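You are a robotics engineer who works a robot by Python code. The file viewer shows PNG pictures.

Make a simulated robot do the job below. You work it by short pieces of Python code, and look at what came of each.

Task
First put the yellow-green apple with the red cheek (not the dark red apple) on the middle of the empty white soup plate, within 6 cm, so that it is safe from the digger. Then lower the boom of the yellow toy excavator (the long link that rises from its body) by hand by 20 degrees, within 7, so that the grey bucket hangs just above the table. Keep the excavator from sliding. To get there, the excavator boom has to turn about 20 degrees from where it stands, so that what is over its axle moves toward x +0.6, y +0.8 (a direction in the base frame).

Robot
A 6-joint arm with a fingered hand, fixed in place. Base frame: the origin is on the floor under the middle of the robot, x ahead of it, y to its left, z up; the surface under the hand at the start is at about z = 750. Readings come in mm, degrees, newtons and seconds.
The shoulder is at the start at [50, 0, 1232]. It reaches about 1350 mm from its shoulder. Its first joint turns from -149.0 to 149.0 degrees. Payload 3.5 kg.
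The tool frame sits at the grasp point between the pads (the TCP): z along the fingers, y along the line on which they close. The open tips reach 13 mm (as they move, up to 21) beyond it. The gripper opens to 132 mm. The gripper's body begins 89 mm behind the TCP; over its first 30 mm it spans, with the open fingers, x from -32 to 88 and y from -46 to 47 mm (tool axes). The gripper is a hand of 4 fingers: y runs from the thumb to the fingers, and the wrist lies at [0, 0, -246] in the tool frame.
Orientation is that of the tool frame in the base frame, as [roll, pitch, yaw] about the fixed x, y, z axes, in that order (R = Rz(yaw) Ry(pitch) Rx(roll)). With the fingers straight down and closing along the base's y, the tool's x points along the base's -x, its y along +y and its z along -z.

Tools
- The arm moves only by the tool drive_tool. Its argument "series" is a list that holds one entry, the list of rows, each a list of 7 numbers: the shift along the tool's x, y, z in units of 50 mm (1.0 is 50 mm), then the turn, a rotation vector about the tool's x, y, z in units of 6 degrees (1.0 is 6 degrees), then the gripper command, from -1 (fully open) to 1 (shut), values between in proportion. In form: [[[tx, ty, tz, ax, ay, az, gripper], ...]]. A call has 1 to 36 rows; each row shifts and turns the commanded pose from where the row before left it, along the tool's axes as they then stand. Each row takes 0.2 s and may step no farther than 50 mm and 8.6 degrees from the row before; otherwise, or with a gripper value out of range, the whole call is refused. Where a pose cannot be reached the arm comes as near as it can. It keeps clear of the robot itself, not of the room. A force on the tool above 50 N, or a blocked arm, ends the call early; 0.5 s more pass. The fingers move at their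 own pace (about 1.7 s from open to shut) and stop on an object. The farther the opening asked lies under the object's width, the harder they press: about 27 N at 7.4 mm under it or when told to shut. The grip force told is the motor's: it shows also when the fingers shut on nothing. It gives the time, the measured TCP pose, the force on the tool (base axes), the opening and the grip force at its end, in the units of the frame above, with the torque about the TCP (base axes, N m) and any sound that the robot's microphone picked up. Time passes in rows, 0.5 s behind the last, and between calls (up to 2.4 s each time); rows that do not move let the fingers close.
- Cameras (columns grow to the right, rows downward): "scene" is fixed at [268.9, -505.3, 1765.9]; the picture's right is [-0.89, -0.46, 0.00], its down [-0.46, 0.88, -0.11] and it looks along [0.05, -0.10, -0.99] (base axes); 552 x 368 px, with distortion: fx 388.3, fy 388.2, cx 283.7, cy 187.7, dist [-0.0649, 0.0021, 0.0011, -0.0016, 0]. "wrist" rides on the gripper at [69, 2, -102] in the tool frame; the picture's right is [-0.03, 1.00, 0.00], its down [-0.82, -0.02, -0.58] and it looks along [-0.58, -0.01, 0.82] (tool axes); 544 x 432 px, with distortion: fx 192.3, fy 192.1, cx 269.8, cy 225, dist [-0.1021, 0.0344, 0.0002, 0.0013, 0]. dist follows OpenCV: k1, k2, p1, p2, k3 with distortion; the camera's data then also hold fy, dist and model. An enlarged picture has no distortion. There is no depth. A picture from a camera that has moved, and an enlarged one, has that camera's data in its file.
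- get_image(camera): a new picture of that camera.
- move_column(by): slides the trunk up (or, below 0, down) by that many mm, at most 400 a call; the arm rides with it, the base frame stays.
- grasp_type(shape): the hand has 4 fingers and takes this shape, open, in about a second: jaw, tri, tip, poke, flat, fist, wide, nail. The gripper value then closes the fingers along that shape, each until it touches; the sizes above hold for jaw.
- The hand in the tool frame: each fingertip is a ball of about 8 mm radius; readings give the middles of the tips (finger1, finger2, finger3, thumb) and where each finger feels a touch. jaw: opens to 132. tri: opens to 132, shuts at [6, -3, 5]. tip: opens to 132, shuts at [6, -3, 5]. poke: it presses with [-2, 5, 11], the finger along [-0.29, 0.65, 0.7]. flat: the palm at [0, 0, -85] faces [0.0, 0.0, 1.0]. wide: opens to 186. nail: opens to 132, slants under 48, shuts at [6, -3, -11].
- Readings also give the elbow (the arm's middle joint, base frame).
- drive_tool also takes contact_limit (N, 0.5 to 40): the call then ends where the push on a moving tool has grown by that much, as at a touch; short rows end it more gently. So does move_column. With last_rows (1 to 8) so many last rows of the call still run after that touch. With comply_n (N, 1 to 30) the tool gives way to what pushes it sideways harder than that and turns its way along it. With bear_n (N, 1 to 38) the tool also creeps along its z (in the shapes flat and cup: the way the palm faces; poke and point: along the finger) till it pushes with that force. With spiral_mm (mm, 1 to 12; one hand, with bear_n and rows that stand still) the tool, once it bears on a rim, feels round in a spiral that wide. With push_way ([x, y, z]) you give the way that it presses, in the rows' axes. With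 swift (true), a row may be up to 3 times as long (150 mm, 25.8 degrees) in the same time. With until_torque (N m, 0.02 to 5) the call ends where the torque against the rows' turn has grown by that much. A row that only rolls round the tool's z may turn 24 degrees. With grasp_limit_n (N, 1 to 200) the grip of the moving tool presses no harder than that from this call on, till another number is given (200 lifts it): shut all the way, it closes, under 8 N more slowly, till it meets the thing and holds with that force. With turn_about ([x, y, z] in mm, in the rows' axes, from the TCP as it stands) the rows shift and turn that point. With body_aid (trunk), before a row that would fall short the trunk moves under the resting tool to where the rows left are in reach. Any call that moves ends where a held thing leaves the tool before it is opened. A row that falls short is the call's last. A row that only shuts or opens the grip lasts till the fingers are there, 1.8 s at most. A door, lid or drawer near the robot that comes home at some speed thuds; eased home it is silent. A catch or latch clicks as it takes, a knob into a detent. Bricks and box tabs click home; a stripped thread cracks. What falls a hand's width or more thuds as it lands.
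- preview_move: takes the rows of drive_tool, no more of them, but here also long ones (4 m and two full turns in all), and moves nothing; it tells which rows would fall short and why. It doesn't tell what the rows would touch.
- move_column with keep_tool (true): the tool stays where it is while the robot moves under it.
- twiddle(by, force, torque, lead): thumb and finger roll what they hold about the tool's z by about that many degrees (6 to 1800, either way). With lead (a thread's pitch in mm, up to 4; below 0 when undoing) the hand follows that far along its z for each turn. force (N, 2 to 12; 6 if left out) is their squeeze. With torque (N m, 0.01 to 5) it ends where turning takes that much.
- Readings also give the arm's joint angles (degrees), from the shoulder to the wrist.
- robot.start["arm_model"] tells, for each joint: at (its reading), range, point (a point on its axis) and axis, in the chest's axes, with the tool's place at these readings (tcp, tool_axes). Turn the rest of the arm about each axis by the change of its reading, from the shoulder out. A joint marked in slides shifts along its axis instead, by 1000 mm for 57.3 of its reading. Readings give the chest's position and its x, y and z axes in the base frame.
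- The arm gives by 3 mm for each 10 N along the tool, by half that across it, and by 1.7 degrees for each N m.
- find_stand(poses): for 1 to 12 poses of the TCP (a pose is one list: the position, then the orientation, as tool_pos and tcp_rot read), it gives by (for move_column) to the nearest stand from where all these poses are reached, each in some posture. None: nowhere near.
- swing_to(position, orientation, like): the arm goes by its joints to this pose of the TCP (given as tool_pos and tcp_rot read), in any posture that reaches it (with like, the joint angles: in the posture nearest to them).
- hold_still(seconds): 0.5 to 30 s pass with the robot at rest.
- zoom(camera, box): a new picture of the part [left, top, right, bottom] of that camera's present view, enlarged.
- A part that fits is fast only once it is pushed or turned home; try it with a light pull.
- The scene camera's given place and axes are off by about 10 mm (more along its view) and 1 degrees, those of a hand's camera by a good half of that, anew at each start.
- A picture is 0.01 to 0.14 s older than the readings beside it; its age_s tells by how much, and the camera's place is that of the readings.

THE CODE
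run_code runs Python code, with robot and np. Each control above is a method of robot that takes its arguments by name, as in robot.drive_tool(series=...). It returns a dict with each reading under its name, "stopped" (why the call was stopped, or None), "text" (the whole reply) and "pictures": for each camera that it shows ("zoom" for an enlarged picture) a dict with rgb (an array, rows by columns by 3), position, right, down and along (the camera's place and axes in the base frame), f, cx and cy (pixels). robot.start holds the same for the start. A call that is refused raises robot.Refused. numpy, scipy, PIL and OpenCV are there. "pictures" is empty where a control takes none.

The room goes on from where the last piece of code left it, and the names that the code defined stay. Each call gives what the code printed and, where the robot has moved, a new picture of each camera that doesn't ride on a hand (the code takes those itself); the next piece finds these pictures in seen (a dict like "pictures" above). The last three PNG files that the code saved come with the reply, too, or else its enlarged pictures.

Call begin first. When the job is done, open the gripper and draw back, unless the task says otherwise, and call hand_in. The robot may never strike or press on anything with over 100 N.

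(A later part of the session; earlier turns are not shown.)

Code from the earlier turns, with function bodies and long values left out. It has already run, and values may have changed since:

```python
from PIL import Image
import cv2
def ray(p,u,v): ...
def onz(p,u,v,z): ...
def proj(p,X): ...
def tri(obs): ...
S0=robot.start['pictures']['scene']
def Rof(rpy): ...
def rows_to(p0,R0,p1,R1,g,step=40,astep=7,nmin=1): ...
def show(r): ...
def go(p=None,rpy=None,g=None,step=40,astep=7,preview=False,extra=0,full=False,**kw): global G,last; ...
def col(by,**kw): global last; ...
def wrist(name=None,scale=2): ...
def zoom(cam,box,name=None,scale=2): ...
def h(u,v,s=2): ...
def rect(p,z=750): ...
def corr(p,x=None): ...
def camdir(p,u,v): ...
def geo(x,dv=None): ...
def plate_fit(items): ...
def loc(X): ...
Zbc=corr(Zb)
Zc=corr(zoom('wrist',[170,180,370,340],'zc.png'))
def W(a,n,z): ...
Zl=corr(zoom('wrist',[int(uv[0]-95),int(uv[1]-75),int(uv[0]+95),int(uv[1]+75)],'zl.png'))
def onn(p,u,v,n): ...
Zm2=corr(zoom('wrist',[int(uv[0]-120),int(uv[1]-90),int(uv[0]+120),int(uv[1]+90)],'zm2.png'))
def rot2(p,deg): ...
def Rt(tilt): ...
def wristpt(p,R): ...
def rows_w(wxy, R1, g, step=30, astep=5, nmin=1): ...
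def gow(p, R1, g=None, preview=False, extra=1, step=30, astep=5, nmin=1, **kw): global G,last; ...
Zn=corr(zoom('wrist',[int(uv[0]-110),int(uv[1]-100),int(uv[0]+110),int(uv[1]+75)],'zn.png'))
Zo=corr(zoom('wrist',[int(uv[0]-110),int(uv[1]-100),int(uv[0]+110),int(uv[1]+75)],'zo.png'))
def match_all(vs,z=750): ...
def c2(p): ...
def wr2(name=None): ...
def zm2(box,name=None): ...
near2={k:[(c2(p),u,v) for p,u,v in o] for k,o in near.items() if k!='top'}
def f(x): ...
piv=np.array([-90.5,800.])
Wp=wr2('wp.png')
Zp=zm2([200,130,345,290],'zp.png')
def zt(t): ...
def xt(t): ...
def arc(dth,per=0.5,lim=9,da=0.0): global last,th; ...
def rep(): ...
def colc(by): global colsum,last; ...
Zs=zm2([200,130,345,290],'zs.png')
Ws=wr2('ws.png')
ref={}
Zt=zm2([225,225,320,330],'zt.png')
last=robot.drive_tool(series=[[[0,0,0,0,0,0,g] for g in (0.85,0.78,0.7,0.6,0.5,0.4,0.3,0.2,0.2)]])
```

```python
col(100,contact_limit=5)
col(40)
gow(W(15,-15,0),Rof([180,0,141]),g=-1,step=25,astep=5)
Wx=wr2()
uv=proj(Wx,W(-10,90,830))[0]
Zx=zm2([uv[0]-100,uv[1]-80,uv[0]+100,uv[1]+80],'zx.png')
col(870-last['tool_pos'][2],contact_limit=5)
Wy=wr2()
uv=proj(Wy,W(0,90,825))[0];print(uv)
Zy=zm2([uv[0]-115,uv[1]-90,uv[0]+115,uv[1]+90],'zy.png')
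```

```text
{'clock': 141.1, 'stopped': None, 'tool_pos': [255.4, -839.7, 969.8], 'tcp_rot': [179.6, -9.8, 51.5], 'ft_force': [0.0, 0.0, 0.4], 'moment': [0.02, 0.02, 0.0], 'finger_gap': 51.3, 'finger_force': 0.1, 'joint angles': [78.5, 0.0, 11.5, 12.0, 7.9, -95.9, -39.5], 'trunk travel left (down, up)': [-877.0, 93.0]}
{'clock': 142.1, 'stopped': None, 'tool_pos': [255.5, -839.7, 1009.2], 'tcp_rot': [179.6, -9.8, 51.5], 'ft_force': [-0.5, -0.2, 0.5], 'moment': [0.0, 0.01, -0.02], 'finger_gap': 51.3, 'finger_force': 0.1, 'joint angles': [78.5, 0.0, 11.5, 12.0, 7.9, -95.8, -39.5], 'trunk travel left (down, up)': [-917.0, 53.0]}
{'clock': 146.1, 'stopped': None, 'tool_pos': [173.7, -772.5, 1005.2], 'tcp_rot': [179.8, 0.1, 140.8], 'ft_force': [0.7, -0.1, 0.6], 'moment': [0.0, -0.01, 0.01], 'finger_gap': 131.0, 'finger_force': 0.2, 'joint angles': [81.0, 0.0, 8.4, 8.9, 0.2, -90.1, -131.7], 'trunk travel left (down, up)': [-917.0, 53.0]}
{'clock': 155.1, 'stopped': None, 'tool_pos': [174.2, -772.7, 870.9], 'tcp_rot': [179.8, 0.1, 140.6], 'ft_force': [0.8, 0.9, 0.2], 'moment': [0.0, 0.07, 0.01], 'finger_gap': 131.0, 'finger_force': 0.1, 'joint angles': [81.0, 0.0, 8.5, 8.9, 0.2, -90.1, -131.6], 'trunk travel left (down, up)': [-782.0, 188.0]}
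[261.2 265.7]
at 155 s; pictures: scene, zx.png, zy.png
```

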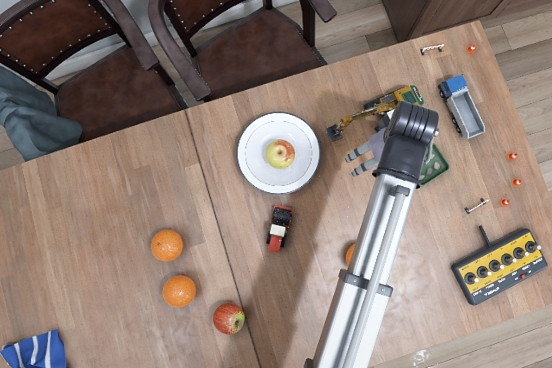

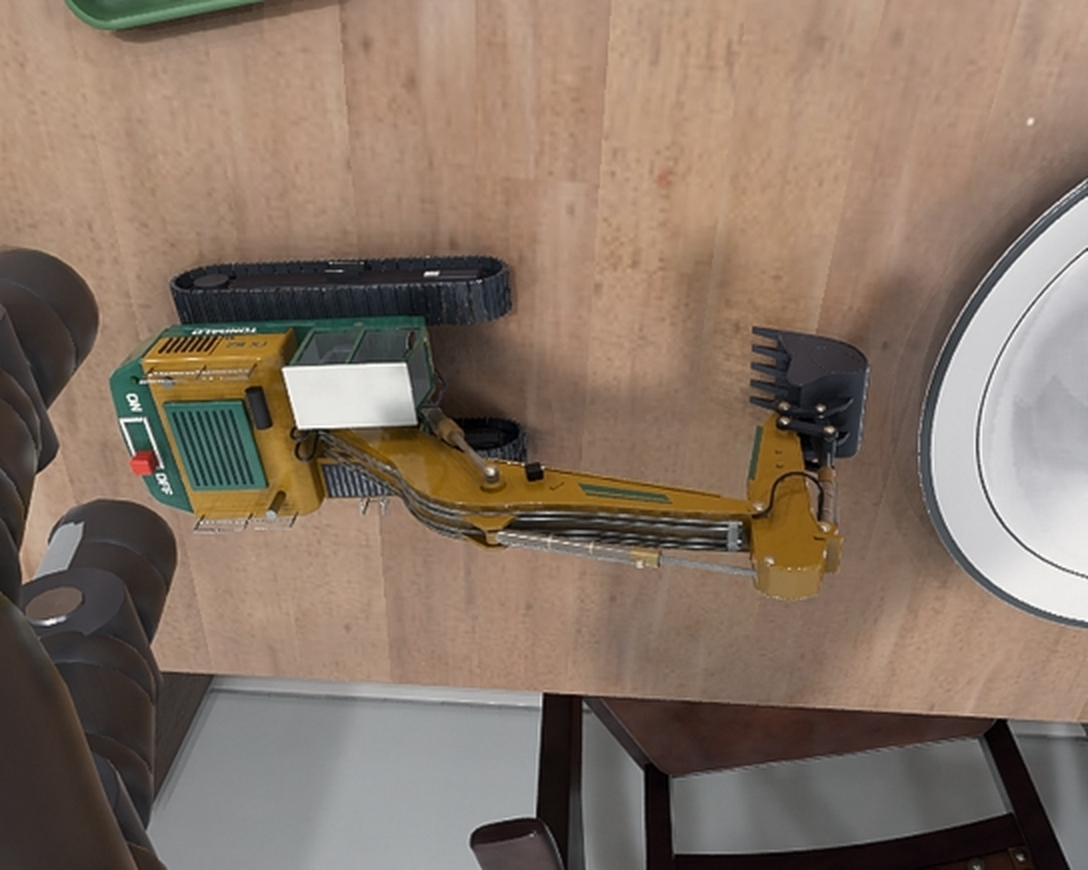

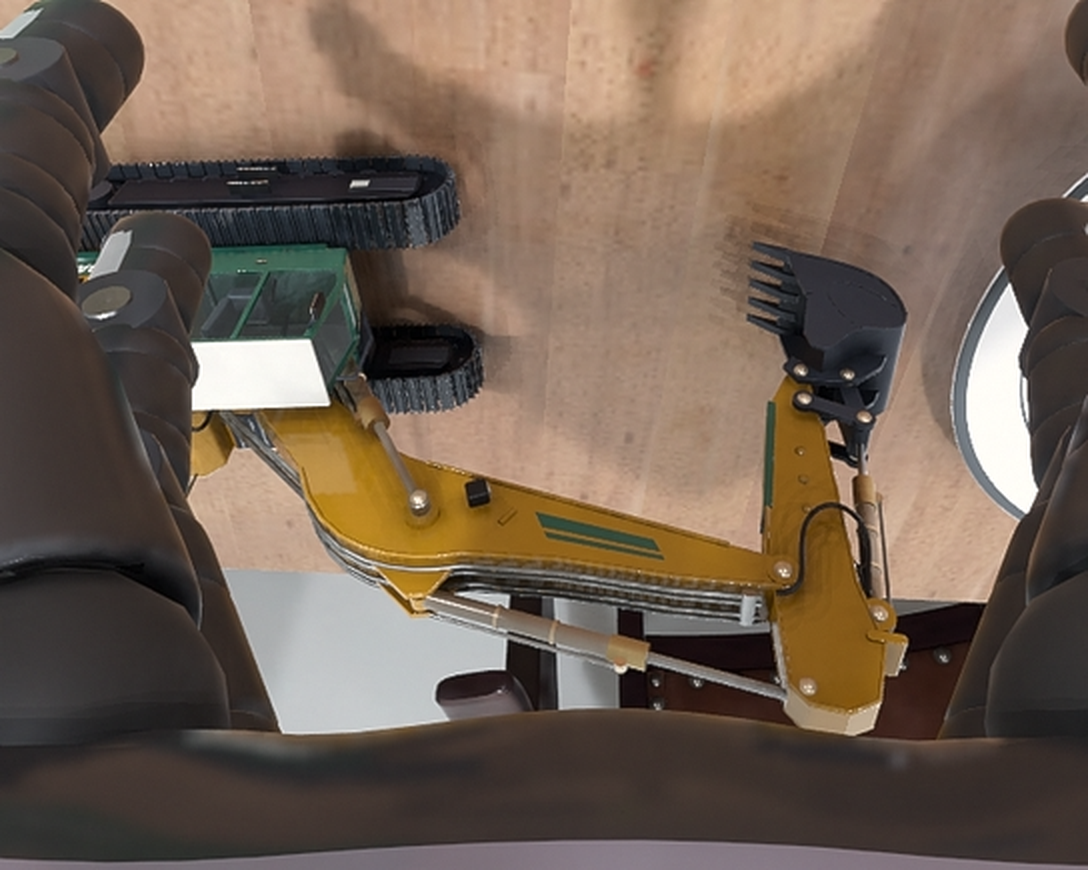

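```python
new=dict(cyl=[(Zx,*h(491,473)),(Zy,*h(418,499))],elbow=[(Zx,*h(759,507)),(Zy,*h(782,570))],bpin=[(Zx,*h(784,408)),(Zy,*h(800,370))],tooth=[(Zx,*h(752,328)),(Zy,*h(753,243))],bcyl=[(Zx,*h(825,527)),(Zy,*h(879,613))])
old={};nw={}
for k in new:
    old[k]=loc(tri(near2[k])[0]);X,e=tri(new[k]);nw[k]=loc(X)
    a0=np.degrees(np.arctan2(old[k][2]-piv[1],old[k][0]-piv[0]));a1=np.degrees(np.arctan2(nw[k][2]-piv[1],nw[k][0]-piv[0]))
    print(k,old[k],nw[k],e,'turn %.1f'%(a0-a1))
def ang(d,a,b): return np.degrees(np.arctan2(d[b][2]-d[a][2],d[b][0]-d[a][0]))
for a,b in (('cyl','elbow'),('elbow','bpin'),('bpin','tooth')): print(a,b,'%.1f'%(ang(old,a,b)-ang(nw,a,b)))
print('cab',loc(tri([(Zx,*h(408,364)),(Zy,*h(311,339))])[0]),loc(ref['cabFL'][0]))
col(150)
gow(np.array([520,-420,0.]),Rof([180,0,150]),step=35)
last=robot.hold_still(seconds=5)
SF=zoom('scene',[225,70,450,220],'sf.png')
SZ=zoom('scene',[325,75,430,145],'sz.png')
S1=robot.get_image(camera='scene')['pictures']['scene']
d=np.abs(cv2.GaussianBlur(S1['rgb'],(3,3),0).astype(int)-cv2.GaussianBlur(S0['rgb'],(3,3),0).astype(int)).max(2)
Image.fromarray(np.clip(d*3,0,255).astype(np.uint8)).resize((1104,736)).save('diff.png')
```

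```text
cyl [-54.   83.2 873.7] [-29.7  85.8 851.8] [0.5, 0.5] turn 23.2
elbow [ 15.6  87.  918.7] [ 52.6  88.8 869.6] [0.2, 0.2] turn 22.3
bpin [ 51.2  84.4 870.6] [ 68.7  89.6 807.4] [0.0, 0.0] turn 23.8
tooth [ 65.7  78.3 821.6] [ 62.4  81.3 758.3] [0.1, 0.1] turn 23.1
bcyl [ 29.1  87.4 934.9] [ 71.   89.6 879.5] [0.0, 0.0] turn 22.2
cyl elbow 20.7
elbow bpin 22.1
bpin tooth 23.8
cab [-57.7  62.1 821.6] [-55.7  57.5 827.9]
{'clock': 157.3, 'stopped': None, 'tool_pos': [174.2, -772.9, 1021.1], 'tcp_rot': [179.8, 0.1, 140.6], 'ft_force': [1.3, 0.6, -0.3], 'moment': [0.02, 0.0, -0.02], 'finger_gap': 131.0, 'finger_force': 0.1, 'joint angles': [80.9, 0.0, 8.4, 8.9, 0.2, -90.1, -131.5], 'trunk travel left (down, up)': [-932.0, 38.0]}
{'clock': 160.2, 'stopped': None, 'tool_pos': [442.4, -496.5, 1020.5], 'tcp_rot': [-179.9, -0.3, 148.0], 'ft_force': [-0.9, -0.8, -0.3], 'moment': [0.02, 0.0, 0.01], 'finger_gap': 131.0, 'finger_force': 0.0, 'joint angles': [51.6, 0.0, 4.2, 4.6, -0.1, -90.1, -109.7], 'trunk travel left (down, up)': [-932.0, 38.0]}
  >> out of reach, approached as far as the arm can: row 12 (row 12: the arm can't take that pose from this posture; short by 12.0 mm and 0.0 degrees)
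at 165 s; pictures: scene, sf.png, sz.png, diff.png
```

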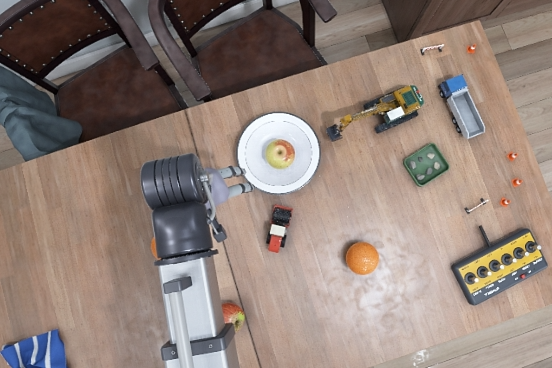

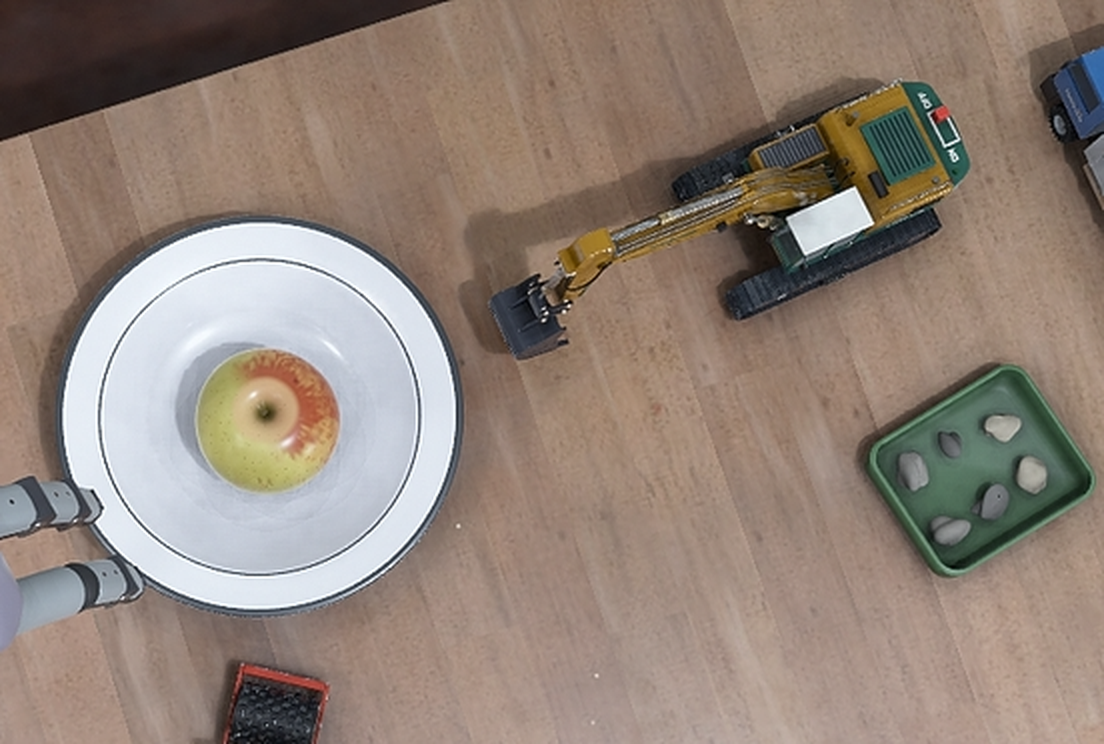

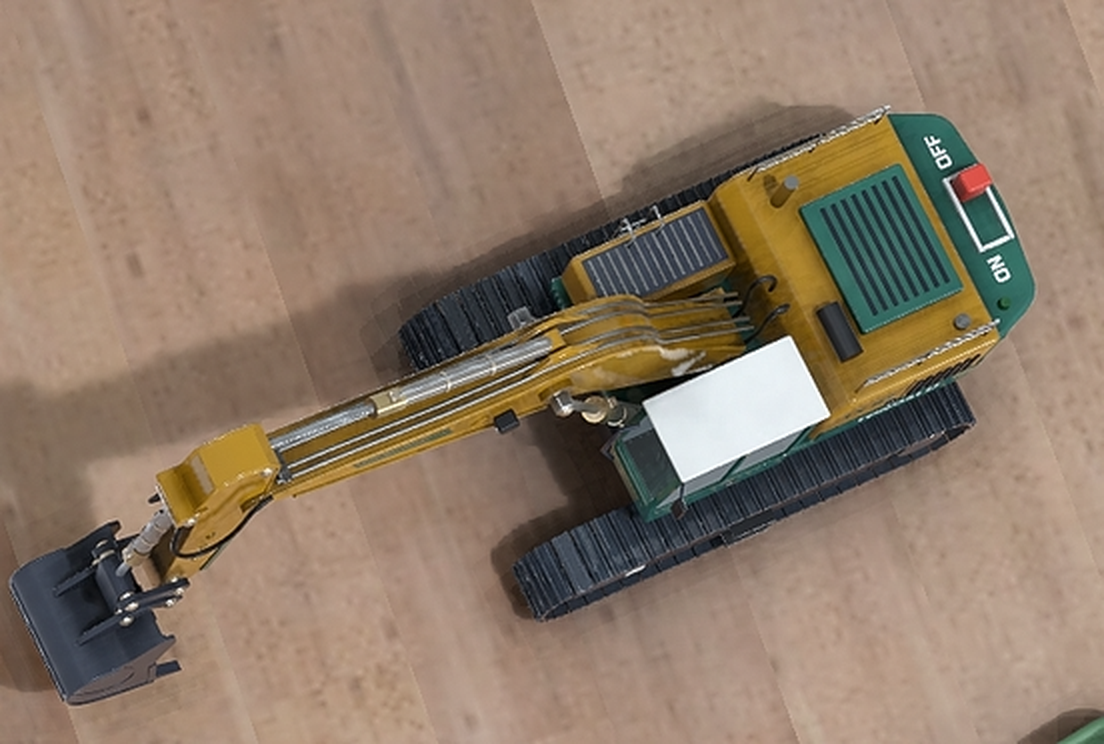

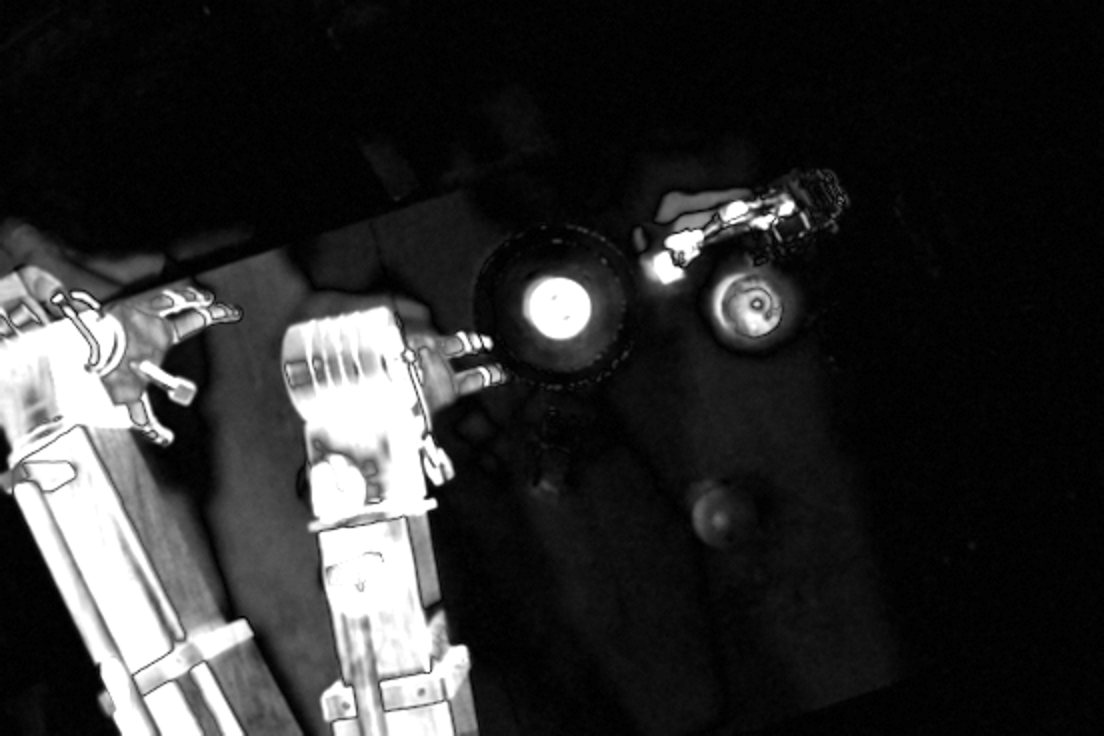

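```python
ns=dict(cyl=83.2,elbow=87.0,bpin=84.8,tooth=78.3,bcyl=87.4)
for idx in (0,1):
    d={k:loc(onn(*new[k][idx],ns[k])) for k in new}
    print({k:v[[0,2]] for k,v in d.items()})
    print([round(float(ang(old,a,b)-ang(d,a,b)),1) for a,b in (('cyl','elbow'),('cyl','bcyl'),('cyl','tooth'),('elbow','tooth'))])
print('apple vs plate',onz(SF,*h(268,420),785)-onz(SF,*h(261,416),783))
gow(np.array([680,-420,0.]),Rof([180,0,150]),step=35)
last=robot.hold_still(seconds=3)
SZ2=zoom('scene',[325,75,430,145],'sz.png')
print(np.abs(cv2.GaussianBlur(SZ2['rgb'],(5,5),0).astype(int)-cv2.GaussianBlur(SZ['rgb'],(5,5),0).astype(int)).max())
```

```text
{'cyl': array([-28.4, 856.1]), 'elbow': array([ 52.5, 872.2]), 'bpin': array([ 67.2, 816.2]), 'tooth': array([ 61.4, 765.1]), 'bcyl': array([ 70.3, 882.5])}
[21.7, 21.4, 21.9, 22.5]
{'cyl': array([-29.5, 853.6]), 'elbow': array([ 52. , 870.8]), 'bpin': array([ 67.2, 812.3]), 'tooth': array([ 61.6, 762.4]), 'bcyl': array([ 70.2, 880.8])}
[21.0, 21.2, 21.5, 22.2]
apple vs plate [-4.5  0.5  2. ]
{'clock': 167.2, 'stopped': None, 'tool_pos': [678.5, -420.1, 1020.5], 'tcp_rot': [-180.0, -0.2, 149.8], 'ft_force': [0.5, 1.0, -0.9], 'moment': [0.02, 0.01, 0.01], 'finger_gap': 131.0, 'finger_force': 0.0, 'joint angles': [33.8, 0.0, 7.7, 8.1, 0.0, -90.2, -93.6], 'trunk travel left (down, up)': [-932.0, 38.0]}
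22
at 170 s; pictures: scene, sz.png
```

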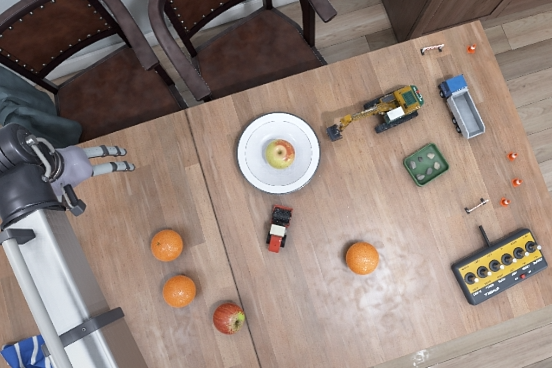

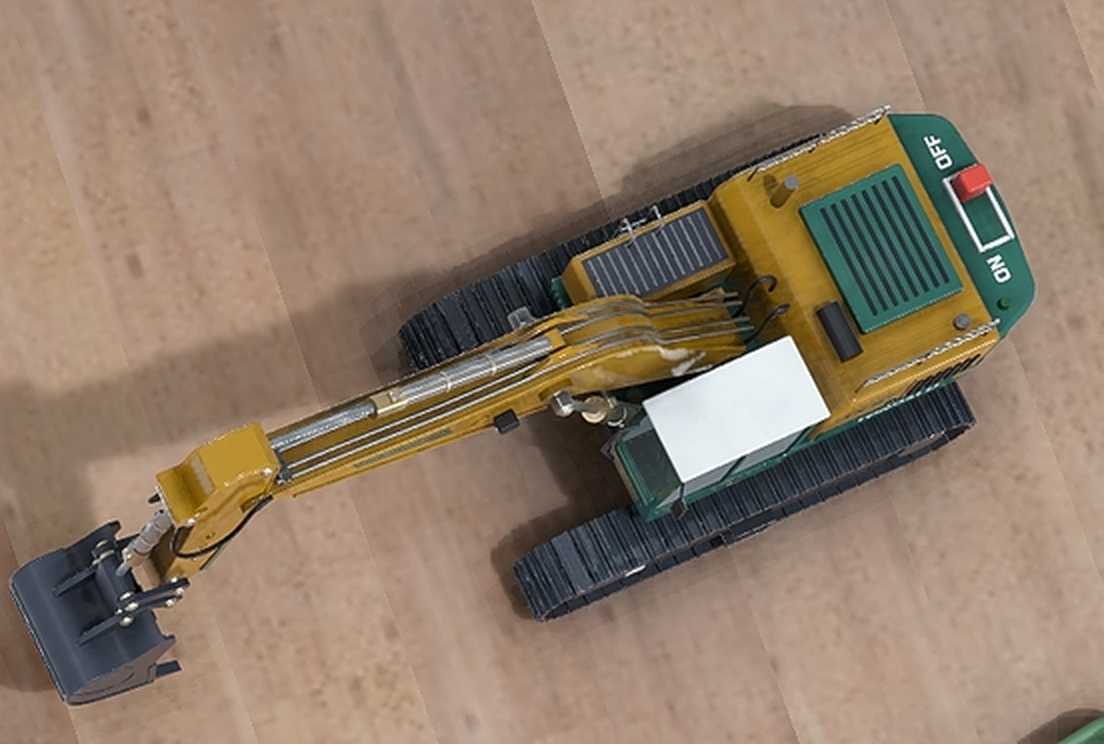

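Request:
hand_in()

```text
Handed in.
```

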